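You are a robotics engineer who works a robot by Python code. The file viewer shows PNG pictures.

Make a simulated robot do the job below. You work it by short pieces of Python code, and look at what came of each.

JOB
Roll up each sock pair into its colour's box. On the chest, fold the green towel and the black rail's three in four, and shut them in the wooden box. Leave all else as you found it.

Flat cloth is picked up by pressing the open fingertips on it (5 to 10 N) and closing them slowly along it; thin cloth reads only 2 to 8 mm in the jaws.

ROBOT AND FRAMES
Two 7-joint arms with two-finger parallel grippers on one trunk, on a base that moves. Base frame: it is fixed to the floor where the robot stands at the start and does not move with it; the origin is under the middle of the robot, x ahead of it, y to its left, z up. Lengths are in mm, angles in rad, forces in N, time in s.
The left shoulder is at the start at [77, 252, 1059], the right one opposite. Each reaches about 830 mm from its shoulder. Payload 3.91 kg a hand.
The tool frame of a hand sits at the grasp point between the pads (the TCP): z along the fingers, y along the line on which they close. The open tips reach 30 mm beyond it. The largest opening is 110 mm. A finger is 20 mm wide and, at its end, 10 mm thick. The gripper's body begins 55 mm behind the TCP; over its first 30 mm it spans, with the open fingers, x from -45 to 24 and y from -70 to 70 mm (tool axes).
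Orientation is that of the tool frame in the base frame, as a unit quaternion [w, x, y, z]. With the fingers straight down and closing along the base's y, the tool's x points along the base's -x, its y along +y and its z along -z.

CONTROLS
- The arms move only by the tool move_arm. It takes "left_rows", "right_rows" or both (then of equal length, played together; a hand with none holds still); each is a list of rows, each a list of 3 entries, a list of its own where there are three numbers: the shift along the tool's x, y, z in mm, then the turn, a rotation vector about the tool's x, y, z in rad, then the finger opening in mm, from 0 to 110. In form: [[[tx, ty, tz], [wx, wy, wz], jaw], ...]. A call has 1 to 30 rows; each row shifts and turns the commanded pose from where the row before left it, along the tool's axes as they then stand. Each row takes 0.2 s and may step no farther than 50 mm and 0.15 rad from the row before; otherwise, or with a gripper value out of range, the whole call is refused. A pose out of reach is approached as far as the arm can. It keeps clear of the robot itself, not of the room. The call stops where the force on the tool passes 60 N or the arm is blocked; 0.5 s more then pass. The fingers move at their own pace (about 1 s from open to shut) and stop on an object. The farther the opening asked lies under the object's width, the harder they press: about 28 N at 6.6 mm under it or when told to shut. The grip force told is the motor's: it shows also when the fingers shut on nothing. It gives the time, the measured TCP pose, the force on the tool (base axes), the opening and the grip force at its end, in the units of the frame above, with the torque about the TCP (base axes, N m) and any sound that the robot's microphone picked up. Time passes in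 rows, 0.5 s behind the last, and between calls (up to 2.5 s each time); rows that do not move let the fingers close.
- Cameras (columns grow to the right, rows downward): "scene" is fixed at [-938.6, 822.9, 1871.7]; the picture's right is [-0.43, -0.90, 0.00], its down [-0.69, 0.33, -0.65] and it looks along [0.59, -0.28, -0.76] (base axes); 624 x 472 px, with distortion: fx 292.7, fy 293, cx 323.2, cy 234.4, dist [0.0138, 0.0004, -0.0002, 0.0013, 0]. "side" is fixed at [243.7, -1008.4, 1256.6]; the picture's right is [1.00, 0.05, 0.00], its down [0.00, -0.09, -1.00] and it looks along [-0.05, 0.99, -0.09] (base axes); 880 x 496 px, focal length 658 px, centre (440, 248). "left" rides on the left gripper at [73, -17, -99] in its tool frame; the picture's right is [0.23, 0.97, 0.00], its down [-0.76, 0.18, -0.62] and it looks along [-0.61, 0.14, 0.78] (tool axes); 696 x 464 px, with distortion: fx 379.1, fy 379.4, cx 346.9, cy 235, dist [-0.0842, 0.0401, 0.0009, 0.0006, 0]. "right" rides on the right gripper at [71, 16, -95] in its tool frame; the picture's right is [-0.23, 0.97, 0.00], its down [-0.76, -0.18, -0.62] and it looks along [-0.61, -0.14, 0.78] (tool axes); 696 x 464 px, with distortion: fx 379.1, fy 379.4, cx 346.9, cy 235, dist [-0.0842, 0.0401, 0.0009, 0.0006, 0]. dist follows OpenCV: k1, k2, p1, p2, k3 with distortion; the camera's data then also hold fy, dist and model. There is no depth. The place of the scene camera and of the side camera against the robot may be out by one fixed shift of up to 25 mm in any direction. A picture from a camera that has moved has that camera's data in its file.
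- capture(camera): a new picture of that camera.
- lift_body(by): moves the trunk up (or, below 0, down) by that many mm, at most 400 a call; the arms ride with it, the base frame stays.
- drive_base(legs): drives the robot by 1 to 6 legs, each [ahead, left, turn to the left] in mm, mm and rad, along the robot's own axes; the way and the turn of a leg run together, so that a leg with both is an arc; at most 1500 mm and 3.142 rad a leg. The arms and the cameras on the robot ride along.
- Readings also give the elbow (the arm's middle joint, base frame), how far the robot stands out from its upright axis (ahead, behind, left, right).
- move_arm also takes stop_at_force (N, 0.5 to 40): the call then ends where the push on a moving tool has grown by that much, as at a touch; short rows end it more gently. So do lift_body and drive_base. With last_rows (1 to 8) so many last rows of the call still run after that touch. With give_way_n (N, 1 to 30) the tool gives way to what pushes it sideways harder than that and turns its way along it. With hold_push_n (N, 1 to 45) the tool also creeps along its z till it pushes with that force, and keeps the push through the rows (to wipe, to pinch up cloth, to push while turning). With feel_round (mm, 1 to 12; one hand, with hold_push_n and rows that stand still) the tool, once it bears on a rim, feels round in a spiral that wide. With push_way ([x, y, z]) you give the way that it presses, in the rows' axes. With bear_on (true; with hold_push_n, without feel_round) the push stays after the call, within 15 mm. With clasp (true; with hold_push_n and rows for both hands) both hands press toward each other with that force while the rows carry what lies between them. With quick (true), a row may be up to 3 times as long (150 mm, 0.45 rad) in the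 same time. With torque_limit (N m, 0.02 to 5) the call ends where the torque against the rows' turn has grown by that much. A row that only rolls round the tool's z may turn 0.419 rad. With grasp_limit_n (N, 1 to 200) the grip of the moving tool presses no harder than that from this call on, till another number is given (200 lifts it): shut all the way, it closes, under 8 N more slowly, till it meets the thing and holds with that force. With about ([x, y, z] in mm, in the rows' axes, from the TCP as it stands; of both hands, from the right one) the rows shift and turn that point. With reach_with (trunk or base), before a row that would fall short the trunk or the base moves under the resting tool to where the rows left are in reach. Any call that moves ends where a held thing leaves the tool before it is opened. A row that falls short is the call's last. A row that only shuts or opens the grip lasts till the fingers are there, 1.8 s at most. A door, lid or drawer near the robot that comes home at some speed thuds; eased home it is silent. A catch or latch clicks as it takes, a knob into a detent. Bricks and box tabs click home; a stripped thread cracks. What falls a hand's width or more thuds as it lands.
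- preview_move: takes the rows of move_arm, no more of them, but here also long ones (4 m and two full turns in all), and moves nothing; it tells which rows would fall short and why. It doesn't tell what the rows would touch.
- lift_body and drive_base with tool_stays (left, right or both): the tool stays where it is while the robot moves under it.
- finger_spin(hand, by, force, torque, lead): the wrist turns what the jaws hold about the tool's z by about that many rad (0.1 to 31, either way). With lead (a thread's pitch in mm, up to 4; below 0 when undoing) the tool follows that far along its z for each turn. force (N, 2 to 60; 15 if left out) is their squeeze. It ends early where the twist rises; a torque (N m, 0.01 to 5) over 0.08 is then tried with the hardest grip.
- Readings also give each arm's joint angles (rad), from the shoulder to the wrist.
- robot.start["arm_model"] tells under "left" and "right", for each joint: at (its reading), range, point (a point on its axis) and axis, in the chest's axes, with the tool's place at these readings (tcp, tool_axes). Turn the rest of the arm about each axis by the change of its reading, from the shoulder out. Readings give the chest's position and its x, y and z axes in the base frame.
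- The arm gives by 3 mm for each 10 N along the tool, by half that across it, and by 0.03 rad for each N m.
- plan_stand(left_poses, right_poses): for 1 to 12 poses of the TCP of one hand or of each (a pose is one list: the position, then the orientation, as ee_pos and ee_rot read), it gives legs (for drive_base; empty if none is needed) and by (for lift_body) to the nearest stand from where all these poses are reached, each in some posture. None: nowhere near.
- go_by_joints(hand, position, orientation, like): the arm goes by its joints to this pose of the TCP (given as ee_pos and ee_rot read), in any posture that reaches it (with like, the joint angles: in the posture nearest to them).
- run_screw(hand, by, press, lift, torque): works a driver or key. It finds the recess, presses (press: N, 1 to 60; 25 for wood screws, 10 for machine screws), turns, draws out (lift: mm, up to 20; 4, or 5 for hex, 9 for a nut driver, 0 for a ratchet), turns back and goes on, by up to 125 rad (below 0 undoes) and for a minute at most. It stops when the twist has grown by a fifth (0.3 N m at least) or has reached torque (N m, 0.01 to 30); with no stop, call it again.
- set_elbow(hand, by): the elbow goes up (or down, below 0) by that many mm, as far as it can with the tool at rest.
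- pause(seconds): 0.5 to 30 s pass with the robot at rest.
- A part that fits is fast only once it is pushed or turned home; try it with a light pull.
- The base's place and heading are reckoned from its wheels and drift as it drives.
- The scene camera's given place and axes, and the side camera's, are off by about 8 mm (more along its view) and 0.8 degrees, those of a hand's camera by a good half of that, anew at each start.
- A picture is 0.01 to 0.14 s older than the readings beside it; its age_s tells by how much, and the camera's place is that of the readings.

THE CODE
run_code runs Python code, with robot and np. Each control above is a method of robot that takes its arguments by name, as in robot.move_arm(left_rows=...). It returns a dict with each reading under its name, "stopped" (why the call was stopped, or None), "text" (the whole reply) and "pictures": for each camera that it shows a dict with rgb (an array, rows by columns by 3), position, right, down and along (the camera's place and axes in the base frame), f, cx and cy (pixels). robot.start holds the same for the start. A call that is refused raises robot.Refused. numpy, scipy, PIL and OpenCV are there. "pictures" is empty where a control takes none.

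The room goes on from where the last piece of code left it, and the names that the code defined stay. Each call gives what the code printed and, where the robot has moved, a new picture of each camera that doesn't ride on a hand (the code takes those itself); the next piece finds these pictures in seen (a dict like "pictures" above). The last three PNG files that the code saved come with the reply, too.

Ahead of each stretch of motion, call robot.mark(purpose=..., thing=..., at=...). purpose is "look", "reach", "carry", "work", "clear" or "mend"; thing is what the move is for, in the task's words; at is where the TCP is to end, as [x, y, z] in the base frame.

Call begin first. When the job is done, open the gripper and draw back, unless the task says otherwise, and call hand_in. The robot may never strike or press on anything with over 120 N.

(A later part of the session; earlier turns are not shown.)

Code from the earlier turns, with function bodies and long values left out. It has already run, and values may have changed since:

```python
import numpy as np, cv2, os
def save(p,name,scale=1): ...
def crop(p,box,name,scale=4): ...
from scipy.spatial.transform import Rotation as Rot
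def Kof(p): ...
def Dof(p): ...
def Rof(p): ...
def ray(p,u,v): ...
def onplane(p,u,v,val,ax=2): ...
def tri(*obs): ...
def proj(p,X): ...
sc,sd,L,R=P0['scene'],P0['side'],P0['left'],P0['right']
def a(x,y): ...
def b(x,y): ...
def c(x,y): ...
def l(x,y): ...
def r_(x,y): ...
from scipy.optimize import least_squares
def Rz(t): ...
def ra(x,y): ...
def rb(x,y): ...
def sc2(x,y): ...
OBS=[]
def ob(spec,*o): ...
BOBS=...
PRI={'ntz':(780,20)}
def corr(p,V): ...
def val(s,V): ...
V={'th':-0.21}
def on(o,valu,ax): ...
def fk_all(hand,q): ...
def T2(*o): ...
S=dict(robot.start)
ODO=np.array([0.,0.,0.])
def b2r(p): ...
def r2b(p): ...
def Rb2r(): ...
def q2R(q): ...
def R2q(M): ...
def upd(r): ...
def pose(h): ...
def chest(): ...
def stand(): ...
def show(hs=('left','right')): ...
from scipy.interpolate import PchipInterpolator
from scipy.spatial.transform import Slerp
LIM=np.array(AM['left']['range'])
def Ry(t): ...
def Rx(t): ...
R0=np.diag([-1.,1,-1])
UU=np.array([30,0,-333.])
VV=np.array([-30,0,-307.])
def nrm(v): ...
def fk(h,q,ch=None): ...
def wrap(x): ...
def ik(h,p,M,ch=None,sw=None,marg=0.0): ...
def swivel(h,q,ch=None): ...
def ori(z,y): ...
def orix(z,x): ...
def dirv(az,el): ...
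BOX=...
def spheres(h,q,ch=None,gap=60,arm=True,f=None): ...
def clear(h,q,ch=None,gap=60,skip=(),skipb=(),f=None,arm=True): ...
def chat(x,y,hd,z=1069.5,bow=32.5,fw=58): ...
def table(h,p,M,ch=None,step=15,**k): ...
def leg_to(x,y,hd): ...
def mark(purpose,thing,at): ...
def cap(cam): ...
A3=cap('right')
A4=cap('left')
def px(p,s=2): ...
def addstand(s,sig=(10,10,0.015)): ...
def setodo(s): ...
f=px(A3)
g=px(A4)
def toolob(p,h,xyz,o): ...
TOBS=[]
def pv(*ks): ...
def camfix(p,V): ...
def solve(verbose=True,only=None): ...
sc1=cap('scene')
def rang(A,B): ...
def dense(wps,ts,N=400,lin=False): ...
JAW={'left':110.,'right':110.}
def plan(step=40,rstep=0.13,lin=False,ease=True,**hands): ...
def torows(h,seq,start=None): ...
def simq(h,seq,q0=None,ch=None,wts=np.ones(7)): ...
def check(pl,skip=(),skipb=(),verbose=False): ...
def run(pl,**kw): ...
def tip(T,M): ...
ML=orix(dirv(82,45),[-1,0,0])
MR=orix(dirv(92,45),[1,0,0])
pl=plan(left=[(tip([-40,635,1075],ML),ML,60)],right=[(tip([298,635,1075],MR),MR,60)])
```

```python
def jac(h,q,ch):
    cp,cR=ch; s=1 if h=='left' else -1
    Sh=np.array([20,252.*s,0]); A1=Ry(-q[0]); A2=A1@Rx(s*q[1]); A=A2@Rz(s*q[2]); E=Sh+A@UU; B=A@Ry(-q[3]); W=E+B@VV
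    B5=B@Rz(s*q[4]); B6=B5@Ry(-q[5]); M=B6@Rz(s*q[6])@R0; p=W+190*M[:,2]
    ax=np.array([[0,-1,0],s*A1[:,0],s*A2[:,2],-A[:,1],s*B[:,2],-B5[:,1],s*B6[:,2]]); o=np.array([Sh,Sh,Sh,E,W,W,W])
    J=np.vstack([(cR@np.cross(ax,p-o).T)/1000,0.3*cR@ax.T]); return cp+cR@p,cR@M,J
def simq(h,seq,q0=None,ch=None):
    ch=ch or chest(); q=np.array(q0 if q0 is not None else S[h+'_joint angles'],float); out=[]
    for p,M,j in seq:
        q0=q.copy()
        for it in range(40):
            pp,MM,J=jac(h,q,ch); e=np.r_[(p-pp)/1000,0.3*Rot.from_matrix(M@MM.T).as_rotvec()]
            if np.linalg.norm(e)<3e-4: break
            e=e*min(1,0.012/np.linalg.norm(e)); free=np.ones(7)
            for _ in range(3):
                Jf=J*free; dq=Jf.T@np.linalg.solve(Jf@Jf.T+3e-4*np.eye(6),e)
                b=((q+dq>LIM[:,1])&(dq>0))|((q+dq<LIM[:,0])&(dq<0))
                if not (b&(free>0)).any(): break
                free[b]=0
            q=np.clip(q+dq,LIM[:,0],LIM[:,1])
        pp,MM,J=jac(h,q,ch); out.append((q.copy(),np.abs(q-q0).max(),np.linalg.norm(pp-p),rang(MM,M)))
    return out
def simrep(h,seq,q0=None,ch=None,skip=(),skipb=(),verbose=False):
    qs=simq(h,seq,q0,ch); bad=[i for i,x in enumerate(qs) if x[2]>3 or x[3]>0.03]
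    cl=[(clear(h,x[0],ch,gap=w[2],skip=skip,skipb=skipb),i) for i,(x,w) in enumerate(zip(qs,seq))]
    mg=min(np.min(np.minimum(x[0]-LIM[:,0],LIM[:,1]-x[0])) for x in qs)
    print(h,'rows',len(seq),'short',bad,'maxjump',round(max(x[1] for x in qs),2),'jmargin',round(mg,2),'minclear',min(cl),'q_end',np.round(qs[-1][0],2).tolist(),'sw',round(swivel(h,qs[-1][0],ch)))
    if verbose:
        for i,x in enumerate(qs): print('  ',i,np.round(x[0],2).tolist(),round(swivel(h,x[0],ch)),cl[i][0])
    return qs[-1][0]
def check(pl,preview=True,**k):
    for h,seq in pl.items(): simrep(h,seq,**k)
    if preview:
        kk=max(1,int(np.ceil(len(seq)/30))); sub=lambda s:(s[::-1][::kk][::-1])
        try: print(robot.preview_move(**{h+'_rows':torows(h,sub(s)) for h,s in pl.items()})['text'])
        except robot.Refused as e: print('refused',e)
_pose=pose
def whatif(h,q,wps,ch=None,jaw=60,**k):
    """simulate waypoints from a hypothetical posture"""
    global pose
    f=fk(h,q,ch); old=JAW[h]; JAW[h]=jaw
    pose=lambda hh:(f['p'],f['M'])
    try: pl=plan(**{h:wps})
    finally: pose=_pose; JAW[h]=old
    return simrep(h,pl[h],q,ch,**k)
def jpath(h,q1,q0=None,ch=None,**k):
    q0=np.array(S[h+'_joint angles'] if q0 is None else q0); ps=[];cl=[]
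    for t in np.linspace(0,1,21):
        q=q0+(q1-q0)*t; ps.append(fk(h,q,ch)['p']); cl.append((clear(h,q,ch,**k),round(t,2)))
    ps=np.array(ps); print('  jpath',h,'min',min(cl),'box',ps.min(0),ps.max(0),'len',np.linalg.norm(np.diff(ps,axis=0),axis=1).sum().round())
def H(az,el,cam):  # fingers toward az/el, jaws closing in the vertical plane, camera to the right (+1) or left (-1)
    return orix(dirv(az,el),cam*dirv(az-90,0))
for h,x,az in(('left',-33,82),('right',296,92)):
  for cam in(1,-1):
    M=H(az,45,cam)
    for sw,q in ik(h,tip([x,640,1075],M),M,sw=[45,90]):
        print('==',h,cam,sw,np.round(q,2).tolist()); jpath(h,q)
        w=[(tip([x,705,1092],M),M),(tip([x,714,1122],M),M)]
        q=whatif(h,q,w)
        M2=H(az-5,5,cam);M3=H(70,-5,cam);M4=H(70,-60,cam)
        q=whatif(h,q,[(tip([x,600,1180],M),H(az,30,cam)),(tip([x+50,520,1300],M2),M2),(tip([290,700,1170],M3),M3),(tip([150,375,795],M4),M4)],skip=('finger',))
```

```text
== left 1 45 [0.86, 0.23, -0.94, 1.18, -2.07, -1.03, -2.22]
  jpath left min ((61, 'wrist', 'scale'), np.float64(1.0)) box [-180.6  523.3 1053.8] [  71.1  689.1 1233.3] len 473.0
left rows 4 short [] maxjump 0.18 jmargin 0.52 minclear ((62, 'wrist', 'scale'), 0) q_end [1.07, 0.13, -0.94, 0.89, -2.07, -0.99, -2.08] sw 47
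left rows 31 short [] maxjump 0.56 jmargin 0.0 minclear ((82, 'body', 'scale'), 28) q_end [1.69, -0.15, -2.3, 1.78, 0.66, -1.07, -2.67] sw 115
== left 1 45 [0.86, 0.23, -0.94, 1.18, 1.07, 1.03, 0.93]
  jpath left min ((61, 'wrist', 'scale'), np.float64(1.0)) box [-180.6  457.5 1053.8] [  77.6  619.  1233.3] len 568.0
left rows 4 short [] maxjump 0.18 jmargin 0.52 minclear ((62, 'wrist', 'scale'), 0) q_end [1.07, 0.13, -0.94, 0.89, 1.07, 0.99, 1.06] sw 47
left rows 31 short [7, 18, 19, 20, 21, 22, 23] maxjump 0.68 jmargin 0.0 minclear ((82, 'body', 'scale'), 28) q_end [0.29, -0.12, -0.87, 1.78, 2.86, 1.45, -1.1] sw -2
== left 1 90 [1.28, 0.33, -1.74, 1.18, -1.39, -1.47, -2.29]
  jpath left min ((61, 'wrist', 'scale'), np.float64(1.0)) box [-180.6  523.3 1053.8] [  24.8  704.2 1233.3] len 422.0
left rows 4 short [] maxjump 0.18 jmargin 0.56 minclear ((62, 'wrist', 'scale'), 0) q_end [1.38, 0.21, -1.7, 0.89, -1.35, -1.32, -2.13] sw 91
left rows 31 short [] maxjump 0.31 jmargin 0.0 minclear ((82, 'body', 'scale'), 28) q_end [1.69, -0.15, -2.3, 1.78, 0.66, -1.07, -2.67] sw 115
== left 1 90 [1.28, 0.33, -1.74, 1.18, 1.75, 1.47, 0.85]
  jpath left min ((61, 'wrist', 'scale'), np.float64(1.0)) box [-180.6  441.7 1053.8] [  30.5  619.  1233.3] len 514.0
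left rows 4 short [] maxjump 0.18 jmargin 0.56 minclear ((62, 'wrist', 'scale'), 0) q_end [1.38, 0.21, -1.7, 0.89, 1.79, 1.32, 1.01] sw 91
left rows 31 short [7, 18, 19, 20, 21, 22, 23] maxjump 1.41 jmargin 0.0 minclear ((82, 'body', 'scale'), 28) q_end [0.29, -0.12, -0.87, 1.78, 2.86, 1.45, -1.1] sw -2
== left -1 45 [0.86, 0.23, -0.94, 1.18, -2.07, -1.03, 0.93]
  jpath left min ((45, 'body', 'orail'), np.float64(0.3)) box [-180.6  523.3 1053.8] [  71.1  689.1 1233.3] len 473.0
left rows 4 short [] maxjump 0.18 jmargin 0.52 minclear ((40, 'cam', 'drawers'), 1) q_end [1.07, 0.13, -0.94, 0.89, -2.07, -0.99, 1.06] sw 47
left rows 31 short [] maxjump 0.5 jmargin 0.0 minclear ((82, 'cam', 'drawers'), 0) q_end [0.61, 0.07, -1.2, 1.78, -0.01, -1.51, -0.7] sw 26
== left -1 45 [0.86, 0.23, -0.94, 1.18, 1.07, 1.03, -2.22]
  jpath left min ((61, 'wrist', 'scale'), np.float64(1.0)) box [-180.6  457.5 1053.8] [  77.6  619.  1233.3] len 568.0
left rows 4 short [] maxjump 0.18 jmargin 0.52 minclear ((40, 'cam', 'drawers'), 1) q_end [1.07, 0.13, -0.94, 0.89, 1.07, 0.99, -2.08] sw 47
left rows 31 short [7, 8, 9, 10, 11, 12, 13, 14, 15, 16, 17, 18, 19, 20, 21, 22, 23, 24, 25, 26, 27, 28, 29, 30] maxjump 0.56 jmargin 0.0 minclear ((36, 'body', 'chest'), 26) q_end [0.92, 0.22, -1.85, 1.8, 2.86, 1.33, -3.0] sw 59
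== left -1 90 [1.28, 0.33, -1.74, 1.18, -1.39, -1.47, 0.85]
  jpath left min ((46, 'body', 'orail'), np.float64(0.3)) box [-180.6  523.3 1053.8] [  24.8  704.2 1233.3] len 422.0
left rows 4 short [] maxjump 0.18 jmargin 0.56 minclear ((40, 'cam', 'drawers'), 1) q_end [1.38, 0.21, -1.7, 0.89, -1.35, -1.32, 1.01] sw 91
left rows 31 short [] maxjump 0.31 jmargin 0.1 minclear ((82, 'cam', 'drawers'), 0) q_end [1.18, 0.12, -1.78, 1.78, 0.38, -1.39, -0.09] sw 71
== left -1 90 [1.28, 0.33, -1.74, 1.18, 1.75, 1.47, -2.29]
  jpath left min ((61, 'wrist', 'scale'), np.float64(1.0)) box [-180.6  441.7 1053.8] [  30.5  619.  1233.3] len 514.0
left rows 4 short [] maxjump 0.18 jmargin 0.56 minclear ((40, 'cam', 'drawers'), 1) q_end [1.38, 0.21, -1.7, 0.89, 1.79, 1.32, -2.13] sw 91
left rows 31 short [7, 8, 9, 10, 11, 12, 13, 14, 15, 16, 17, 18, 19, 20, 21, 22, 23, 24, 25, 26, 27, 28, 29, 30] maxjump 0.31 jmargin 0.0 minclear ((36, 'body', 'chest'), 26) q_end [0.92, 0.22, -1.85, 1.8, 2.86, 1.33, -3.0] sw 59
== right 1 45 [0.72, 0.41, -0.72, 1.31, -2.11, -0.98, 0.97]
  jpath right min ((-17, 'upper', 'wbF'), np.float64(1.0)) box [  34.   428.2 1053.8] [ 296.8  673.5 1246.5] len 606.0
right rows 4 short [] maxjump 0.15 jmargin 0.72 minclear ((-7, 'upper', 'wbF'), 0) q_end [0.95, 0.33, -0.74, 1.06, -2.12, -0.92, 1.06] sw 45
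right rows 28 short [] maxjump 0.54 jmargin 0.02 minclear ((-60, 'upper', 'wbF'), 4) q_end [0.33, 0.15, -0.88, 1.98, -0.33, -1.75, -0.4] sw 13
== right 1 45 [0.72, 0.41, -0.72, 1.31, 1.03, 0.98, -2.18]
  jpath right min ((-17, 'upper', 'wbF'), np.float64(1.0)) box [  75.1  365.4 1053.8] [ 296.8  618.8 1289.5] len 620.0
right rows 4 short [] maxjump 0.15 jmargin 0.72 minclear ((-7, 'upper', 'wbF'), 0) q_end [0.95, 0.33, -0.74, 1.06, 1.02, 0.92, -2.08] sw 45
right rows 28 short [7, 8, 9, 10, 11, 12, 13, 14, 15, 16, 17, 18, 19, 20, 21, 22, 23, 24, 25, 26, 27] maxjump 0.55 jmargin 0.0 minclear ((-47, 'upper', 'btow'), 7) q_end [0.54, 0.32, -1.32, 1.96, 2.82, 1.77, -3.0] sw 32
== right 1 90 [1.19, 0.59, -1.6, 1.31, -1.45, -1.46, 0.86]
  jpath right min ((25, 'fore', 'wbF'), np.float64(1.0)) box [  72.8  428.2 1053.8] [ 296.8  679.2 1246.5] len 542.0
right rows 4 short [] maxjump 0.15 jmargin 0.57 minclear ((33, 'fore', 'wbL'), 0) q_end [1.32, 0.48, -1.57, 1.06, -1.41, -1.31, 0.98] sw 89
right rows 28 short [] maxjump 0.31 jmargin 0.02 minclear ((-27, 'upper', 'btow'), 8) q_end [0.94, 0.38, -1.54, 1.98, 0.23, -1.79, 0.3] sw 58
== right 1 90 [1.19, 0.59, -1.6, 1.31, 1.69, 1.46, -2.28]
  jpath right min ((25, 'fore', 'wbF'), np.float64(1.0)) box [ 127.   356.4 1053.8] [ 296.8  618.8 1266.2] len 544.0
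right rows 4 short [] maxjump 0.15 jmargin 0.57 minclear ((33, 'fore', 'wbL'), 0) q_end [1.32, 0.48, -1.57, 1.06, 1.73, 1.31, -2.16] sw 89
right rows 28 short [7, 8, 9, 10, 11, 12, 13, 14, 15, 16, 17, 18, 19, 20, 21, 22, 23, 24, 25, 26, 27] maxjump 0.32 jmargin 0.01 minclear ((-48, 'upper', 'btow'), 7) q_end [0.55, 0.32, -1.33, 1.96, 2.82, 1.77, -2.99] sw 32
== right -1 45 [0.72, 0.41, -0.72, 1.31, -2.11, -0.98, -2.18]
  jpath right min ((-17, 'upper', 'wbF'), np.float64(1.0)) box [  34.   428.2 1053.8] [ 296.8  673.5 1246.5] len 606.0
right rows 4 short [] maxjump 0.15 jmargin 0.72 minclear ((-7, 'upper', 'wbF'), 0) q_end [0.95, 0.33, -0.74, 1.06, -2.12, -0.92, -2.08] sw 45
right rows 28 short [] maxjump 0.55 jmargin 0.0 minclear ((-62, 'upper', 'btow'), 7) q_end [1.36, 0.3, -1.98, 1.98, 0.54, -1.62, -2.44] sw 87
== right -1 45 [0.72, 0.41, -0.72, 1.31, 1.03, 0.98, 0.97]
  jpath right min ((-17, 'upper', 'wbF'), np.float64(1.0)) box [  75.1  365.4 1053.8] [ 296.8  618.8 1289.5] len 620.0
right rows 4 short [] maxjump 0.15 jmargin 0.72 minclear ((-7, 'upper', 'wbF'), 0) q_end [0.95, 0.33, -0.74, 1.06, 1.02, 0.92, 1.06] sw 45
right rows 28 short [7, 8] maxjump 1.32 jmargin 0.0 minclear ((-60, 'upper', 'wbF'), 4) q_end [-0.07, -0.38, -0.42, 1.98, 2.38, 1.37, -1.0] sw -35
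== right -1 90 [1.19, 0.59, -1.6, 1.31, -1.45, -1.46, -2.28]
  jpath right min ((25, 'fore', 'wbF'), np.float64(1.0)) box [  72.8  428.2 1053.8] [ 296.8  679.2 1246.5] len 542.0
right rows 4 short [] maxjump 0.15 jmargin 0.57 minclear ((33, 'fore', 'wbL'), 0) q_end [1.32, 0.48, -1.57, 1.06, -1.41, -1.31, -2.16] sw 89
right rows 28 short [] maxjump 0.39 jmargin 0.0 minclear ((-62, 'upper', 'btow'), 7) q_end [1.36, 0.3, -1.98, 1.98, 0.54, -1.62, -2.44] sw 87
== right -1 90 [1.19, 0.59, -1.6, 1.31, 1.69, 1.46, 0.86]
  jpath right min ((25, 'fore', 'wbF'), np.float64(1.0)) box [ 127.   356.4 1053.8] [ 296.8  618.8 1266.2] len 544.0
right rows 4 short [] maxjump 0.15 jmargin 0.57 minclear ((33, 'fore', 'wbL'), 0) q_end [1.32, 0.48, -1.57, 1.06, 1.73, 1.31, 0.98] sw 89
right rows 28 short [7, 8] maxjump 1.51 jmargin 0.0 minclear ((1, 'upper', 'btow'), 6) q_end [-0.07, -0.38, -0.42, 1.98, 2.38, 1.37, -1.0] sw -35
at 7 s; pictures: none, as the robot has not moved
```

```python
for h,x,az,cam,sws in(('left',-33,78,-1,[0,20,80]),('right',296,93,1,[-10,0,10])):
    M=H(az,45,cam)
    for sw,q in ik(h,tip([x,640,1075],M),M,sw=sws):
        print('==',h,cam,sw,np.round(q,2).tolist()); jpath(h,q)
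        w=[(tip([x,705,1092],M),M),(tip([x,714,1122],M),M)]
        q=whatif(h,q,w)
        M2=H(az,25,cam);M3=H(72,-5,cam);M4=H(72,-60,cam)
        q=whatif(h,q,[(tip([x+5,600,1220],M),M),(tip([x+10,490,1510],M2),M2)])
        q=whatif(h,q,[(tip([290,700,1170],M3),M3)],skip=('finger',))
        q=whatif(h,q,[(tip([150,375,795],M4),M4)],skip=('finger',))
```

```text
== left -1 0 [0.62, -0.1, -0.24, 1.19, 0.03, 0.76, -1.61]
  jpath left min ((56, 'cam', 'drawers'), np.float64(1.0)) box [-180.6  465.  1053.8] [ 146.4  619.3 1252.6] len 701.0
left rows 4 short [] maxjump 0.18 jmargin 0.28 minclear ((36, 'cam', 'drawers'), 1) q_end [0.9, -0.12, -0.21, 0.89, 0.04, 0.78, -1.59] sw 2
left rows 13 short [] maxjump 0.24 jmargin 0.0 minclear ((81, 'cam', 'drawers'), 0) q_end [1.28, -0.4, -0.19, 2.23, -0.18, -1.31, -1.64] sw -2
left rows 14 short [] maxjump 0.2 jmargin 0.0 minclear ((98, 'body', 'orail'), 13) q_end [1.41, -0.4, -1.01, 0.85, -0.39, -0.78, -0.43] sw 45
left rows 14 short [] maxjump 0.16 jmargin 0.04 minclear ((87, 'body', 'scale'), 13) q_end [0.64, 0.07, -1.24, 1.77, -0.0, -1.52, -0.63] sw 29
== left -1 20 [0.69, 0.07, -0.53, 1.19, -2.63, -0.82, 1.26]
  jpath left min ((38, 'body', 'orail'), np.float64(0.35)) box [-180.6  523.3 1053.8] [  96.8  688.9 1233.3] len 529.0
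left rows 4 short [] maxjump 0.18 jmargin 0.22 minclear ((36, 'cam', 'drawers'), 1) q_end [0.95, 0.01, -0.53, 0.89, -2.63, -0.83, 1.34] sw 23
left rows 13 short [7, 8, 9, 10, 11, 12] maxjump 1.73 jmargin 0.03 minclear ((81, 'cam', 'drawers'), 0) q_end [2.2, 0.69, -1.22, 2.22, -2.81, 1.34, 2.92] sw 88
left rows 14 short [2, 3, 4, 5, 6, 7, 8, 9, 10, 11, 12, 13] maxjump 0.24 jmargin 0.0 minclear ((79, 'body', 'orail'), 13) q_end [1.8, -0.39, -1.65, 0.72, -2.86, 0.77, 2.99] sw 95
left rows 14 short [] maxjump 0.18 jmargin 0.0 minclear ((87, 'body', 'scale'), 13) q_end [1.1, 0.12, -1.7, 1.77, -2.81, 1.44, 3.0] sw 64
== left -1 20 [0.69, 0.07, -0.53, 1.19, 0.51, 0.82, -1.88]
  jpath left min ((56, 'cam', 'drawers'), np.float64(1.0)) box [-180.6  465.1 1053.8] [ 116.   619.3 1233.3] len 631.0
left rows 4 short [] maxjump 0.18 jmargin 0.41 minclear ((36, 'cam', 'drawers'), 1) q_end [0.95, 0.01, -0.53, 0.89, 0.51, 0.83, -1.8] sw 23
left rows 13 short [] maxjump 0.29 jmargin 0.0 minclear ((81, 'cam', 'drawers'), 0) q_end [1.28, -0.4, -0.19, 2.23, -0.18, -1.31, -1.64] sw -2
left rows 14 short [] maxjump 0.2 jmargin 0.0 minclear ((98, 'body', 'orail'), 13) q_end [1.41, -0.4, -1.01, 0.85, -0.39, -0.78, -0.44] sw 45
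left rows 14 short [] maxjump 0.16 jmargin 0.04 minclear ((87, 'body', 'scale'), 13) q_end [0.64, 0.07, -1.23, 1.77, -0.01, -1.52, -0.63] sw 29
== left -1 80 [1.17, 0.36, -1.54, 1.19, -1.59, -1.33, 0.92]
  jpath left min ((46, 'body', 'orail'), np.float64(0.3)) box [-180.6  523.3 1053.8] [  26.7  701.  1233.3] len 421.0
left rows 4 short [] maxjump 0.18 jmargin 0.61 minclear ((36, 'cam', 'drawers'), 1) q_end [1.3, 0.23, -1.52, 0.89, -1.56, -1.21, 1.08] sw 81
left rows 13 short [] maxjump 0.24 jmargin 0.21 minclear ((81, 'cam', 'drawers'), 0) q_end [1.91, 0.58, -1.02, 2.23, 0.08, -1.38, -0.36] sw 76
left rows 14 short [] maxjump 0.2 jmargin 0.07 minclear ((98, 'body', 'orail'), 13) q_end [1.61, -0.33, -1.41, 0.85, -0.12, -0.84, -0.14] sw 74
left rows 14 short [] maxjump 0.16 jmargin 0.12 minclear ((87, 'body', 'scale'), 13) q_end [1.05, 0.13, -1.65, 1.77, 0.3, -1.46, -0.19] sw 61
== left -1 80 [1.17, 0.36, -1.54, 1.19, 1.56, 1.33, -2.23]
  jpath left min ((56, 'cam', 'drawers'), np.float64(1.0)) box [-180.6  449.1 1053.8] [  36.2  619.2 1233.3] len 508.0
left rows 4 short [] maxjump 0.18 jmargin 0.61 minclear ((36, 'cam', 'drawers'), 1) q_end [1.3, 0.23, -1.52, 0.89, 1.58, 1.21, -2.06] sw 81
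left rows 13 short [10, 11, 12] maxjump 0.25 jmargin 0.0 minclear ((81, 'cam', 'drawers'), 0) q_end [2.12, 0.7, -1.52, 2.23, 2.84, 1.3, -3.0] sw 95
left rows 13 short [4, 5, 6, 7, 8, 9, 10, 11, 12] maxjump 0.24 jmargin 0.0 minclear ((101, 'body', 'orail'), 12) q_end [1.61, -0.38, -1.54, 0.72, 2.86, 0.77, -3.0] sw 81
left rows 14 short [0, 1, 2, 3, 4, 5, 6, 7, 8, 9, 10, 11, 12, 13] maxjump 0.17 jmargin 0.0 minclear ((59, 'body', 'chest'), 10) q_end [0.9, 0.2, -1.82, 1.79, 2.86, 1.36, -3.0] sw 56
== right 1 -10 [0.55, -0.11, 0.11, 1.31, -0.25, 0.74, -1.41]
  jpath right min ((75, 'upper', 'btow'), np.float64(0.0)) box [   0.5  368.  1053.8] [ 297.1  620.8 1352.8] len 803.0
right rows 4 short [] maxjump 0.15 jmargin 0.29 minclear ((83, 'wrist', 'chest'), 0) q_end [0.81, -0.1, 0.12, 1.06, -0.25, 0.72, -1.43] sw -10
right rows 13 short [] maxjump 0.22 jmargin 0.09 minclear ((49, 'upper', 'wbF'), 8) q_end [1.35, 0.16, -0.12, 2.34, 0.04, -1.44, -1.36] sw 12
right rows 11 short [] maxjump 0.11 jmargin 0.18 minclear ((80, 'upper', 'wbF'), 4) q_end [0.9, -0.01, -0.29, 1.72, -0.61, -1.09, -1.01] sw 10
right rows 14 short [] maxjump 0.07 jmargin 0.2 minclear ((83, 'body', 'scale'), 13) q_end [0.02, -0.2, -0.54, 1.99, -0.64, -1.5, -0.87] sw -20
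== right 1 0 [0.55, -0.01, -0.03, 1.31, 0.0, 0.72, -1.58]
  jpath right min ((75, 'upper', 'btow'), np.float64(0.0)) box [  11.4  368.3 1053.8] [ 297.1  619.  1337.5] len 767.0
right rows 4 short [] maxjump 0.15 jmargin 0.39 minclear ((83, 'wrist', 'chest'), 0) q_end [0.81, -0.01, -0.03, 1.06, 0.01, 0.71, -1.57] sw 0
right rows 13 short [] maxjump 0.23 jmargin 0.09 minclear ((99, 'upper', 'wbF'), 3) q_end [1.34, -0.03, -0.01, 2.34, 0.0, -1.44, -1.57] sw 0
right rows 11 short [] maxjump 0.11 jmargin 0.18 minclear ((92, 'body', 'orail'), 10) q_end [0.86, -0.2, -0.11, 1.72, -0.68, -0.97, -1.2] sw -5
right rows 14 short [] maxjump 0.08 jmargin 0.0 minclear ((83, 'body', 'scale'), 13) q_end [-0.08, -0.4, -0.4, 1.99, -0.75, -1.34, -1.06] sw -36
== right 1 10 [0.56, 0.09, -0.18, 1.31, 0.26, 0.74, -1.74]
  jpath right min ((57, 'upper', 'wbF'), np.float64(0.8)) box [  24.2  368.2 1053.8] [ 297.1  618.8 1324.5] len 731.0
right rows 4 short [] maxjump 0.15 jmargin 0.47 minclear ((74, 'upper', 'wbF'), 0) q_end [0.82, 0.07, -0.19, 1.06, 0.26, 0.73, -1.71] sw 11
right rows 13 short [] maxjump 0.22 jmargin 0.09 minclear ((74, 'upper', 'wbF'), 1) q_end [1.35, -0.22, 0.09, 2.34, -0.04, -1.44, -1.78] sw -12
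right rows 11 short [] maxjump 0.11 jmargin 0.0 minclear ((92, 'body', 'orail'), 10) q_end [0.85, -0.4, 0.08, 1.72, -0.72, -0.83, -1.41] sw -21
right rows 14 short [] maxjump 0.08 jmargin 0.0 minclear ((83, 'body', 'scale'), 13) q_end [-0.08, -0.4, -0.4, 1.99, -0.75, -1.34, -1.06] sw -36
at 7 s; pictures: none, as the robot has not moved
```

```python
BOX['socks']=[-75,578,712,750,1080,1280]
ML=H(78,45,-1); MR=H(93,45,1)
for T in([-45,600,1065],[-50,575,1060]):
  for sw,q in ik('left',tip(T,ML),ML,sw=[80,100]):
    print(T,sw,np.round(q,2).tolist()); jpath('left',q,gap=110)
for sw,q in ik('right',tip([298,620,1070],MR),MR,sw=[0,4]):
    print(sw,np.round(q,2).tolist()); jpath('right',q,gap=110)
    q0=np.array(S['right_joint angles'])
    for t in np.linspace(0,1,6): print('   ',fk('right',q0+(q-q0)*t)['p'])
```

```text
[-45, 600, 1065] 80 [1.12, 0.45, -1.55, 1.35, -1.61, -1.37, 0.84]
  jpath left min ((-9, 'finger', 'socks'), np.float64(0.4)) box [-180.6  523.3 1043.8] [  25.1  673.8 1233.3] len 426.0
[-45, 600, 1065] 80 [1.12, 0.45, -1.55, 1.35, 1.53, 1.37, -2.3]
  jpath left min ((53, 'wrist', 'scale'), np.float64(1.0)) box [-180.6  429.2 1043.8] [  22.3  579.2 1233.3] len 491.0
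[-45, 600, 1065] 100 [1.34, 0.41, -1.92, 1.35, -1.34, -1.59, 0.86]
  jpath left min ((-9, 'finger', 'socks'), np.float64(0.35)) box [-180.6  523.3 1043.8] [  12.9  680.9 1233.3] len 420.0
[-45, 600, 1065] 100 [1.34, 0.41, -1.92, 1.35, 1.8, 1.59, -2.28]
  jpath left min ((53, 'wrist', 'scale'), np.float64(1.0)) box [-180.6  419.5 1043.8] [   8.8  579.2 1233.3] len 490.0
[-50, 575, 1060] 80 [1.08, 0.5, -1.56, 1.45, -1.62, -1.4, 0.79]
  jpath left min ((-9, 'finger', 'socks'), np.float64(0.45)) box [-180.6  523.3 1038.8] [  25.4  658.6 1233.3] len 434.0
[-50, 575, 1060] 80 [1.08, 0.5, -1.56, 1.45, 1.52, 1.4, -2.35]
  jpath left min ((49, 'wrist', 'scale'), np.float64(1.0)) box [-180.6  416.5 1038.8] [  15.   554.2 1233.3] len 482.0
[-50, 575, 1060] 100 [1.33, 0.46, -1.94, 1.45, -1.37, -1.63, 0.81]
  jpath left min ((-9, 'finger', 'socks'), np.float64(0.4)) box [-180.6  523.3 1038.8] [  14.   666.3 1233.3] len 428.0
[-50, 575, 1060] 100 [1.33, 0.46, -1.94, 1.45, 1.77, 1.63, -2.33]
  jpath left min ((49, 'wrist', 'scale'), np.float64(1.0)) box [-180.6  407.4 1038.8] [   0.7  554.2 1233.3] len 481.0
0 [0.48, -0.01, -0.03, 1.39, 0.0, 0.71, -1.57]
  jpath right min ((40, 'finger', 'socks'), np.float64(0.95)) box [  11.2  360.  1048.8] [ 299.1  600.3 1328.4] len 761.0
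    [ 197.   428.2 1246.5]
    [  73.2  380.5 1234.1]
    [  13.1  362.2 1284.1]
    [  39.2  428.1 1328.4]
    [ 146.   547.5 1263.9]
    [ 299.1  598.8 1048.8]
4 [0.49, 0.03, -0.09, 1.39, 0.11, 0.72, -1.64]
  jpath right min ((41, 'finger', 'socks'), np.float64(0.95)) box [  16.5  360.  1048.8] [ 299.1  599.6 1323.2] len 746.0
    [ 197.   428.2 1246.5]
    [  76.4  379.7 1232.6]
    [  18.2  362.6 1281.1]
    [  43.9  428.8 1323.2]
    [ 148.4  546.8 1258.8]
    [ 299.1  598.8 1048.8]
at 7 s; pictures: none, as the robot has not moved
```

```python
def via_joints(h,q1,jaw,n=8,straight=1.0,bulge=(0,0,0),q0=None):
    q0=np.array(S[h+'_joint angles'] if q0 is None else q0); p0=fk(h,q0)['p']; p1=fk(h,q1)['p']; w=[]
    for t in np.linspace(0,1,n+1)[1:]:
        f=fk(h,q0+(q1-q0)*t); w.append(((1-straight)*f['p']+straight*(p0+(p1-p0)*t)+np.array(bulge)*np.sin(np.pi*t),f['M'],JAW[h]+(jaw-JAW[h])*min(1,t*1.5)))
    return w
TL=[-42,622,1068]
qL=[q for sw,q in ik('left',tip(TL,ML),ML,sw=[95]) if q[5]<0][0]
for st,bu in((1,(0,0,0)),(0.5,(0,-20,0)),(0,(0,-50,0))):
    pl=plan(rstep=0.14,left=via_joints('left',qL,60,straight=st,bulge=bu)); check(pl)
```

```text
left rows 33 short [] maxjump 0.23 jmargin 0.09 minclear ((55, 'wrist', 'scale'), 32) q_end [1.33, 0.38, -1.87, 1.26, -1.36, -1.53, 0.9] sw 98
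every row is in reach
left rows 33 short [] maxjump 0.24 jmargin 0.09 minclear ((46, 'finger', 'socks'), 20) q_end [1.32, 0.38, -1.86, 1.26, -1.37, -1.53, 0.9] sw 97
every row is in reach
left rows 33 short [] maxjump 0.21 jmargin 0.11 minclear ((13, 'finger', 'socks'), 18) q_end [1.32, 0.38, -1.85, 1.26, -1.37, -1.52, 0.9] sw 97
every row is in reach
at 7 s; pictures: scene, side
```

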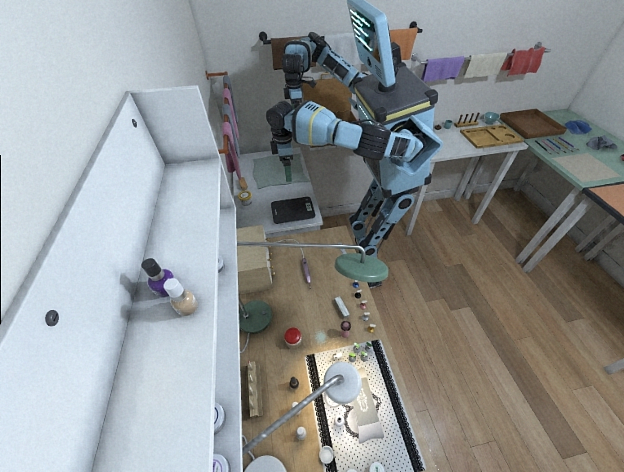

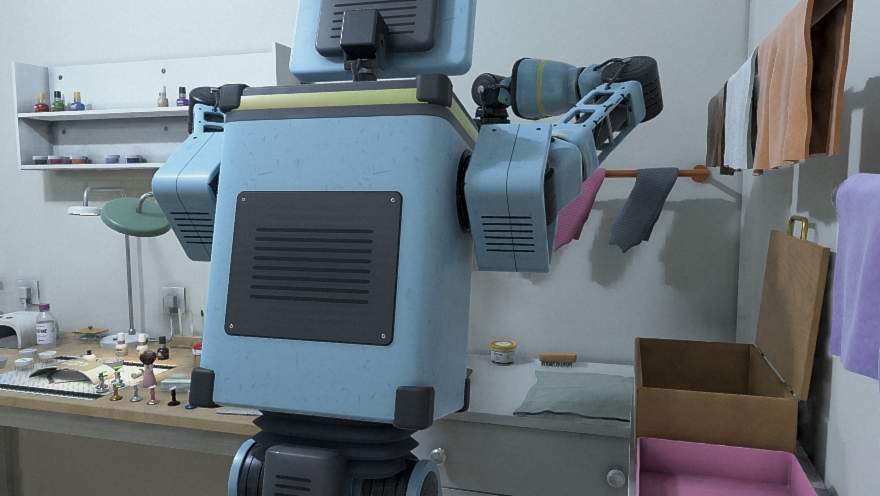

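```python
def gbj(h,p,M,q=None):
    kw={} if q is None else dict(like=[float(v) for v in q])
    r=upd(robot.go_by_joints(hand=h,position=[float(v) for v in r2b(p)],orientation=R2q(Rb2r().T@M),**kw))
    extra=[l for l in r['text'].split('\n') if not any(l.startswith(x) for x in('time','left_','right_','trunk','robot x','stands','chest'))]
    if extra: print('   >>',extra)
    return r
TR=[298,620,1070]
qR=[q for sw,q in ik('right',tip(TR,MR),MR,sw=[2])][0]
mark('reach','pink sock',tip([296,714,1122],MR))
gbj('right',tip(TR,MR),MR,qR); show(('right',))
mark('reach','pink sock',tip([-33,714,1122],ML))
pl=plan(rstep=0.146,left=via_joints('left',qL,60,n=3,straight=1)); print(len(pl['left'])); simrep('left',pl['left'])
t=robot.preview_move(left_rows=torows('left',pl['left'][::-1][::(1 if len(pl['left'])<=30 else 2)][::-1]))['text']; print(t)
if 'every row' not in t: pl=plan(rstep=0.14,left=via_joints('left',qL,60,straight=1))
run(pl); show(('left',))
B1=cap('left');B2=cap('right'); save(B1,'l.png',2);save(B2,'r.png',2)
```

```text
Traceback (most recent call last):
  File "code17", line 11, in <module>
    gbj('right',tip(TR,MR),MR,qR); show(('right',))
    ~~~^^^^^^^^^^^^^^^^^^^^^^^^^^
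  File "code17", line 4, in gbj
    r=upd(robot.go_by_joints(hand=h,position=[float(v) for v in r2b(p)],orientation=R2q(Rb2r().T@M),**kw))
          ~~~~~~~~~~~~~~~~~~^^^^^^^^^^^^^^^^^^^^^^^^^^^^^^^^^^^^^^^^^^^^^^^^^^^^^^^^^^^^^^^^^^^^^^^^^^^^^
Refused: it found no way there; nothing moved
at 7 s; pictures: scene, side
```

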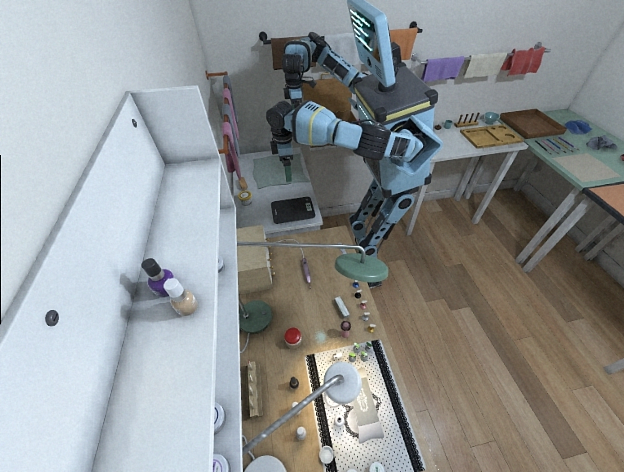

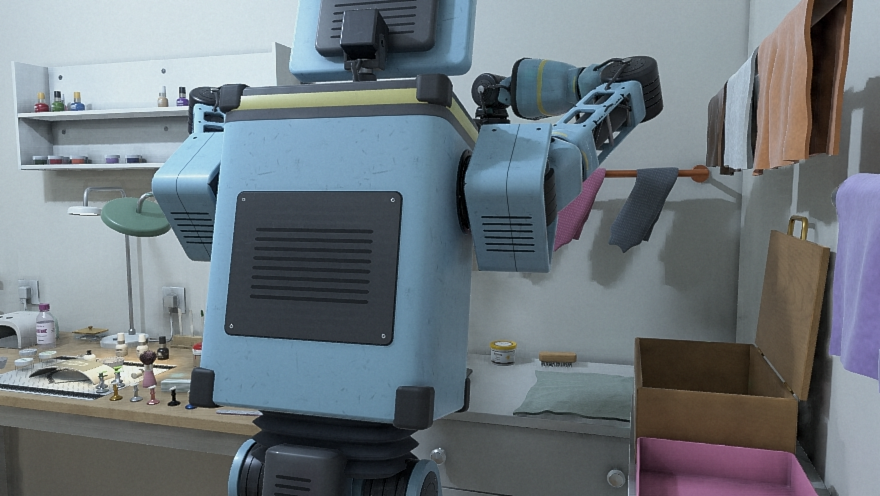

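```python
MR=H(88,45,1)
qR=[q for sw,q in ik('right',tip(TR,MR),MR,sw=[100]) if q[5]<0][0]
pl=plan(rstep=0.147,left=via_joints('left',qL,60,n=6,straight=1),right=via_joints('right',qR,60,n=6,straight=1)); check(pl)
qe=simq('right',pl['right'])[-1][0]
x=296;M=MR
q1=whatif('right',qe,[(tip([x,705,1092],M),M),(tip([x,714,1122],M),M)],skipb=('socks',))
for T2,az,el in(([280,550,1550],72,20),([250,540,1540],72,25),([270,560,1570],75,35)):
    print(T2)
    M2=H(az,el,1);M3=H(72,-5,1);M4=H(72,-60,1)
    q=whatif('right',q1,[(tip([x-5,620,1230],M),H(82,40,1)),(tip(T2,M2),M2)],skipb=('socks',))
    q=whatif('right',q,[(tip([290,700,1170],M3),M3)],skip=('finger',),skipb=('socks',))
    q=whatif('right',q,[(tip([150,375,795],M4),M4)],skip=('finger',),skipb=('socks',))
```

```text
left rows 32 short [] maxjump 0.23 jmargin 0.12 minclear ((55, 'wrist', 'scale'), 31) q_end [1.31, 0.39, -1.83, 1.26, -1.39, -1.51, 0.9] sw 96
right rows 32 short [] maxjump 0.28 jmargin 0.29 minclear ((-62, 'upper', 'btow'), 11) q_end [0.49, -0.11, 0.06, 1.38, -0.11, 0.72, -1.6] sw -9
every row is in reach
right rows 4 short [] maxjump 0.18 jmargin 0.29 minclear ((77, 'wrist', 'chest'), 0) q_end [0.81, -0.1, 0.09, 1.06, -0.1, 0.72, -1.62] sw -9
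[280, 550, 1550]
right rows 14 short [] maxjump 0.22 jmargin 0.0 minclear ((96, 'finger', 'orail'), 4) q_end [1.48, -0.4, -0.04, 1.96, -0.68, -1.24, -1.7] sw -6
right rows 11 short [] maxjump 0.09 jmargin 0.0 minclear ((92, 'body', 'orail'), 10) q_end [0.85, -0.36, 0.04, 1.72, -0.71, -0.86, -1.37] sw -18
right rows 14 short [] maxjump 0.08 jmargin 0.0 minclear ((83, 'body', 'scale'), 13) q_end [-0.08, -0.4, -0.4, 1.99, -0.75, -1.34, -1.06] sw -37
[250, 540, 1540]
right rows 13 short [] maxjump 0.23 jmargin 0.0 minclear ((98, 'finger', 'orail'), 4) q_end [1.38, -0.4, -0.15, 2.0, -0.74, -1.15, -1.62] sw -2
right rows 11 short [] maxjump 0.08 jmargin 0.0 minclear ((92, 'body', 'orail'), 10) q_end [0.85, -0.32, 0.0, 1.72, -0.7, -0.89, -1.32] sw -15
right rows 14 short [] maxjump 0.08 jmargin 0.0 minclear ((83, 'body', 'scale'), 13) q_end [-0.08, -0.4, -0.4, 1.99, -0.75, -1.34, -1.06] sw -36
[270, 560, 1570]
right rows 14 short [] maxjump 0.23 jmargin 0.0 minclear ((93, 'finger', 'orail'), 4) q_end [1.39, -0.4, -0.0, 1.93, -0.56, -0.85, -1.72] sw -10
right rows 11 short [] maxjump 0.08 jmargin 0.0 minclear ((92, 'body', 'orail'), 10) q_end [0.85, -0.4, 0.08, 1.72, -0.72, -0.83, -1.41] sw -21
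right rows 14 short [] maxjump 0.08 jmargin 0.0 minclear ((83, 'body', 'scale'), 13) q_end [-0.08, -0.4, -0.4, 1.99, -0.75, -1.34, -1.06] sw -36
at 7 s; pictures: scene, side
```

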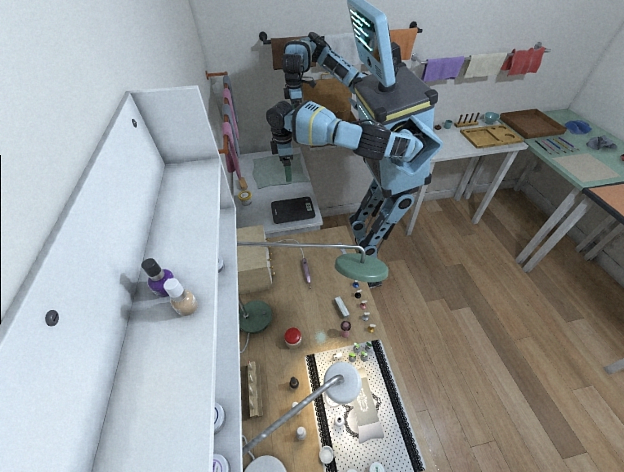

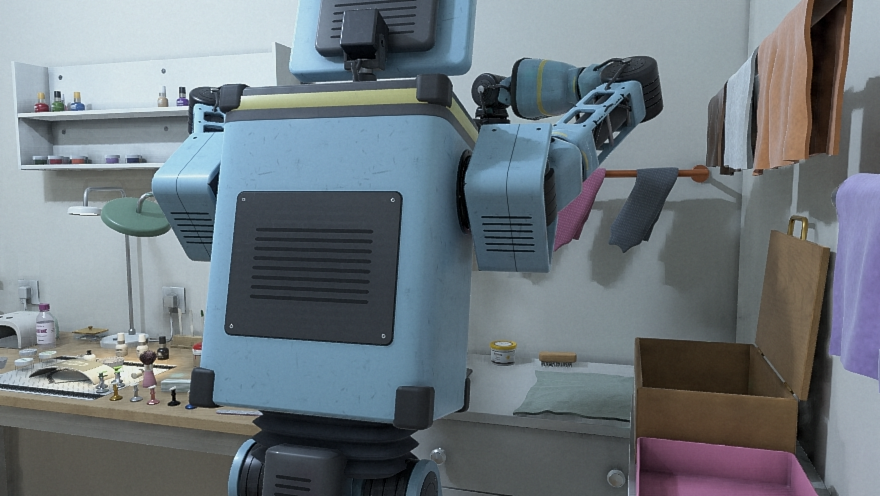

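```python
for swv in (90,110):
  qR=[q for sw,q in ik('right',tip(TR,MR),MR,sw=[swv]) if q[5]<0][0]
  jpath('right',qR,gap=110)
  for st,bu in((0,(0,0,0)),(0,(0,-20,0)),(0.3,(0,0,0)),(0.5,(0,0,0)),(0.7,(0,10,0))):
    print(swv,st,bu,end=' '); pl=plan(rstep=0.147,right=via_joints('right',qR,60,n=8,straight=st,bulge=bu)); simrep('right',pl['right'])
```

```text
jpath right min ((-9, 'finger', 'socks'), np.float64(0.65)) box [  68.2  428.2 1048.8] [ 297.3  664.  1246.5] len 542.0
90 0 (0, 0, 0) right rows 30 short [] maxjump 0.27 jmargin 0.09 minclear ((-1, 'finger', 'socks'), 22) q_end [0.53, -0.31, 0.33, 1.38, -0.57, 0.79, -1.3] sw -28
90 0 (0, -20, 0) right rows 30 short [] maxjump 0.15 jmargin 0.47 minclear ((-7, 'upper', 'wbF'), 29) q_end [0.95, 0.58, -1.25, 1.38, -1.65, -1.33, 0.75] sw 72
90 0.3 (0, 0, 0) right rows 30 short [] maxjump 0.27 jmargin 0.09 minclear ((-21, 'upper', 'wbF'), 21) q_end [0.53, -0.31, 0.33, 1.38, -0.57, 0.79, -1.3] sw -28
90 0.5 (0, 0, 0) right rows 30 short [] maxjump 0.23 jmargin 0.12 minclear ((-40, 'upper', 'wbF'), 21) q_end [0.52, -0.28, 0.28, 1.38, -0.5, 0.77, -1.34] sw -25
90 0.7 (0, 10, 0) right rows 30 short [] maxjump 0.2 jmargin 0.21 minclear ((-42, 'upper', 'wbF'), 22) q_end [0.5, -0.19, 0.16, 1.38, -0.3, 0.74, -1.47] sw -16
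  jpath right min ((-9, 'finger', 'socks'), np.float64(0.6)) box [  72.9  428.2 1048.8] [ 297.3  668.6 1246.5] len 540.0
110 0 (0, 0, 0) right rows 30 short [] maxjump 0.16 jmargin 0.47 minclear ((-13, 'upper', 'wbF'), 29) q_end [0.92, 0.57, -1.2, 1.38, -1.68, -1.3, 0.75] sw 70
110 0 (0, -20, 0) right rows 30 short [] maxjump 0.14 jmargin 0.47 minclear ((9, 'finger', 'socks'), 22) q_end [1.15, 0.61, -1.57, 1.38, -1.45, -1.5, 0.75] sw 88
110 0.3 (0, 0, 0) right rows 30 short [] maxjump 0.14 jmargin 0.46 minclear ((0, 'fore', 'wbF'), 29) q_end [1.0, 0.59, -1.33, 1.38, -1.6, -1.37, 0.74] sw 76
110 0.5 (0, 0, 0) right rows 30 short [] maxjump 0.15 jmargin 0.46 minclear ((-10, 'upper', 'btow'), 15) q_end [0.98, 0.59, -1.29, 1.38, -1.63, -1.35, 0.74] sw 74
110 0.7 (0, 10, 0) right rows 30 short [] maxjump 0.26 jmargin 0.04 minclear ((-36, 'upper', 'wbF'), 22) q_end [0.54, -0.36, 0.4, 1.39, -0.67, 0.82, -1.24] sw -32
at 7 s; pictures: none, as the robot has not moved
```

```python
def jeval(h,q1,q0=None,ch=None,n=13,**k):
    q0=np.array(S[h+'_joint angles'] if q0 is None else q0); ch=ch or chest(); ps=[];cl=[]
    for t in np.linspace(0,1,n):
        f=fk(h,q0+(q1-q0)*t,ch); ps.append(f['p']); cl.append(clear(h,None,ch,f=f,**k))
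    ps=np.array(ps); d=ps[-1]-ps[0]; tt=np.clip((ps-ps[0])@d/max(d@d,1e-6),0,1); dev=np.linalg.norm(ps-ps[0]-tt[:,None]*d,axis=1).max()
    return dict(dev=round(dev),len=round(np.linalg.norm(np.diff(ps,axis=0),axis=1).sum()),sink=round(min(ps[0,2],ps[-1,2])-ps[:,2].min()),cl=min(cl))
out=[]
for x in(200,250,298):
  for az in(90,100,110):
    for el in(25,45):
      M=H(az,el,1)
      for sw,q in ik('right',tip([x,620,1070],M),M,sw=[0,10,20,30]):
        e=jeval('right',q,gap=110)
        if e['dev']<195 and e['cl'][0]>15: out.append((e['len'],x,az,el,sw,np.round(q,2).tolist(),e))
for o in sorted(out,key=lambda t:t[0])[:25]: print(o)
print(jeval('right',[q for sw,q in ik('right',tip(TR,H(93,45,1)),H(93,45,1),sw=[2])][0]))
```

```text
(587, 200, 110, 45, 30, [0.64, 0.24, -0.59, 1.32, 0.56, 0.81, -1.78], {'dev': 165, 'len': 587, 'sink': 0, 'cl': (29, 'upper', 'wbF')})
(609, 200, 100, 45, 30, [0.65, 0.22, -0.64, 1.33, 0.77, 0.87, -2.09], {'dev': 169, 'len': 609, 'sink': 0, 'cl': (37, 'upper', 'wbF')})
(615, 200, 110, 45, 20, [0.59, 0.15, -0.43, 1.32, 0.32, 0.76, -1.64], {'dev': 180, 'len': 615, 'sink': 0, 'cl': (48, 'upper', 'wbF')})
(622, 250, 100, 45, 30, [0.6, 0.27, -0.53, 1.37, 0.68, 0.83, -1.96], {'dev': 161, 'len': 622, 'sink': 0, 'cl': (17, 'upper', 'wbF')})
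(623, 200, 90, 45, 30, [0.67, 0.18, -0.7, 1.3, 0.93, 0.97, -2.35], {'dev': 170, 'len': 623, 'sink': 0, 'cl': (47, 'upper', 'wbF')})
(627, 250, 110, 45, 20, [0.55, 0.19, -0.32, 1.35, 0.21, 0.76, -1.47], {'dev': 170, 'len': 627, 'sink': 0, 'cl': (33, 'upper', 'wbF')})
(638, 200, 100, 45, 20, [0.59, 0.13, -0.49, 1.33, 0.56, 0.8, -1.97], {'dev': 183, 'len': 638, 'sink': 0, 'cl': (54, 'upper', 'wbF')})
(639, 250, 90, 45, 30, [0.62, 0.25, -0.59, 1.36, 0.87, 0.91, -2.25], {'dev': 163, 'len': 639, 'sink': 0, 'cl': (26, 'upper', 'wbF')})
(642, 298, 110, 45, 20, [0.53, 0.23, -0.21, 1.35, 0.1, 0.77, -1.31], {'dev': 161, 'len': 642, 'sink': 0, 'cl': (21, 'upper', 'wbF')})
(653, 200, 90, 45, 20, [0.61, 0.1, -0.55, 1.3, 0.74, 0.89, -2.26], {'dev': 184, 'len': 653, 'sink': 0, 'cl': (57, 'finger', 'socks')})
(654, 250, 100, 45, 20, [0.55, 0.18, -0.38, 1.37, 0.45, 0.77, -1.82], {'dev': 175, 'len': 654, 'sink': 0, 'cl': (38, 'upper', 'wbF')})
(658, 250, 110, 45, 10, [0.53, 0.09, -0.18, 1.35, -0.04, 0.75, -1.31], {'dev': 184, 'len': 658, 'sink': 0, 'cl': (53, 'finger', 'socks')})
(671, 250, 90, 45, 20, [0.56, 0.16, -0.44, 1.36, 0.67, 0.83, -2.14], {'dev': 178, 'len': 671, 'sink': 0, 'cl': (45, 'upper', 'wbF')})
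(671, 298, 100, 45, 20, [0.52, 0.21, -0.27, 1.38, 0.34, 0.75, -1.66], {'dev': 168, 'len': 671, 'sink': 0, 'cl': (25, 'upper', 'wbF')})
(674, 298, 110, 45, 10, [0.51, 0.12, -0.07, 1.35, -0.15, 0.77, -1.15], {'dev': 174, 'len': 674, 'sink': 0, 'cl': (45, 'upper', 'wbF')})
(686, 250, 100, 45, 10, [0.52, 0.08, -0.24, 1.37, 0.2, 0.73, -1.66], {'dev': 190, 'len': 686, 'sink': 0, 'cl': (52, 'finger', 'socks')})
(692, 298, 90, 45, 20, [0.53, 0.2, -0.33, 1.39, 0.58, 0.79, -2.0], {'dev': 172, 'len': 692, 'sink': 0, 'cl': (31, 'upper', 'wbF')})
(705, 298, 100, 45, 10, [0.5, 0.11, -0.13, 1.38, 0.09, 0.72, -1.5], {'dev': 182, 'len': 705, 'sink': 0, 'cl': (47, 'finger', 'socks')})
(706, 250, 90, 45, 10, [0.53, 0.06, -0.3, 1.36, 0.44, 0.77, -2.01], {'dev': 193, 'len': 706, 'sink': 0, 'cl': (51, 'finger', 'socks')})
(707, 298, 110, 45, 0, [0.51, 0.02, 0.07, 1.35, -0.39, 0.8, -1.0], {'dev': 186, 'len': 707, 'sink': 0, 'cl': (46, 'finger', 'socks')})
(728, 298, 90, 45, 10, [0.5, 0.09, -0.19, 1.39, 0.34, 0.74, -1.85], {'dev': 187, 'len': 728, 'sink': 0, 'cl': (47, 'finger', 'socks')})
(730, 200, 90, 25, 30, [0.6, 0.27, -0.69, 1.67, 1.59, 0.73, -2.96], {'dev': 192, 'len': 730, 'sink': 0, 'cl': (22, 'upper', 'wbF')})
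{'dev': 198, 'len': 751, 'sink': 0, 'cl': (66, 'finger', 'socks')}
at 7 s; pictures: none, as the robot has not moved
```

```python
mark('reach','pink sock',tip([-33,714,1122],ML))
pl=plan(rstep=0.147,ease=False,left=via_joints('left',qL,60,n=8,straight=0.85)); print(len(pl['left'])); simrep('left',pl['left'])
if len(pl['left'])>30: pl=plan(rstep=0.14,left=via_joints('left',qL,60,straight=1))
run(pl); show(('left',))
MR=H(96,45,1); TR=[298,620,1070]
qR=[q for sw,q in ik('right',tip(TR,MR),MR,sw=[14]) if q[5]>0][0]; print(jeval('right',qR,gap=110))
mark('reach','pink sock',tip([296,714,1122],MR))
gbj('right',tip(TR,MR),MR,qR); show(('right',))
B1=cap('left');B2=cap('right'); save(B1,'l.png',2);save(B2,'r.png',2)
```

```text
30
left rows 30 short [] maxjump 0.23 jmargin 0.17 minclear ((55, 'wrist', 'scale'), 29) q_end [1.3, 0.39, -1.82, 1.26, -1.39, -1.51, 0.9] sw 95
   >> ["left joints allow a turn about the tool's z of: [3.84, -2.094]"]
t 13.2 stopped None stand [75. 12.] 91.1 chest [  77.6   17.7 1243. ] trunk [-491.0, 23.0]
left [ -45.6  600.5 1048.2] z [0.15, 0.69, 0.71] y [-0.15, -0.69, 0.71] gap 60.8 grip 0.1 F [ 0.2 -0.2  0. ] 
   q [1.21, 0.4, -1.68, 1.25, -1.5, -1.43, 0.9] elbow [-281.6  295.1 1061.8]
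{'dev': 179, 'len': 701, 'sink': 0, 'cl': (42, 'upper', 'wbF')}
Traceback (most recent call last):
  File "code21", line 9, in <module>
    gbj('right',tip(TR,MR),MR,qR); show(('right',))
    ~~~^^^^^^^^^^^^^^^^^^^^^^^^^^
  File "code17", line 4, in gbj
    r=upd(robot.go_by_joints(hand=h,position=[float(v) for v in r2b(p)],orientation=R2q(Rb2r().T@M),**kw))
          ~~~~~~~~~~~~~~~~~~^^^^^^^^^^^^^^^^^^^^^^^^^^^^^^^^^^^^^^^^^^^^^^^^^^^^^^^^^^^^^^^^^^^^^^^^^^^^^
Refused: it found no way there; nothing moved
at 13 s; pictures: scene, side
```

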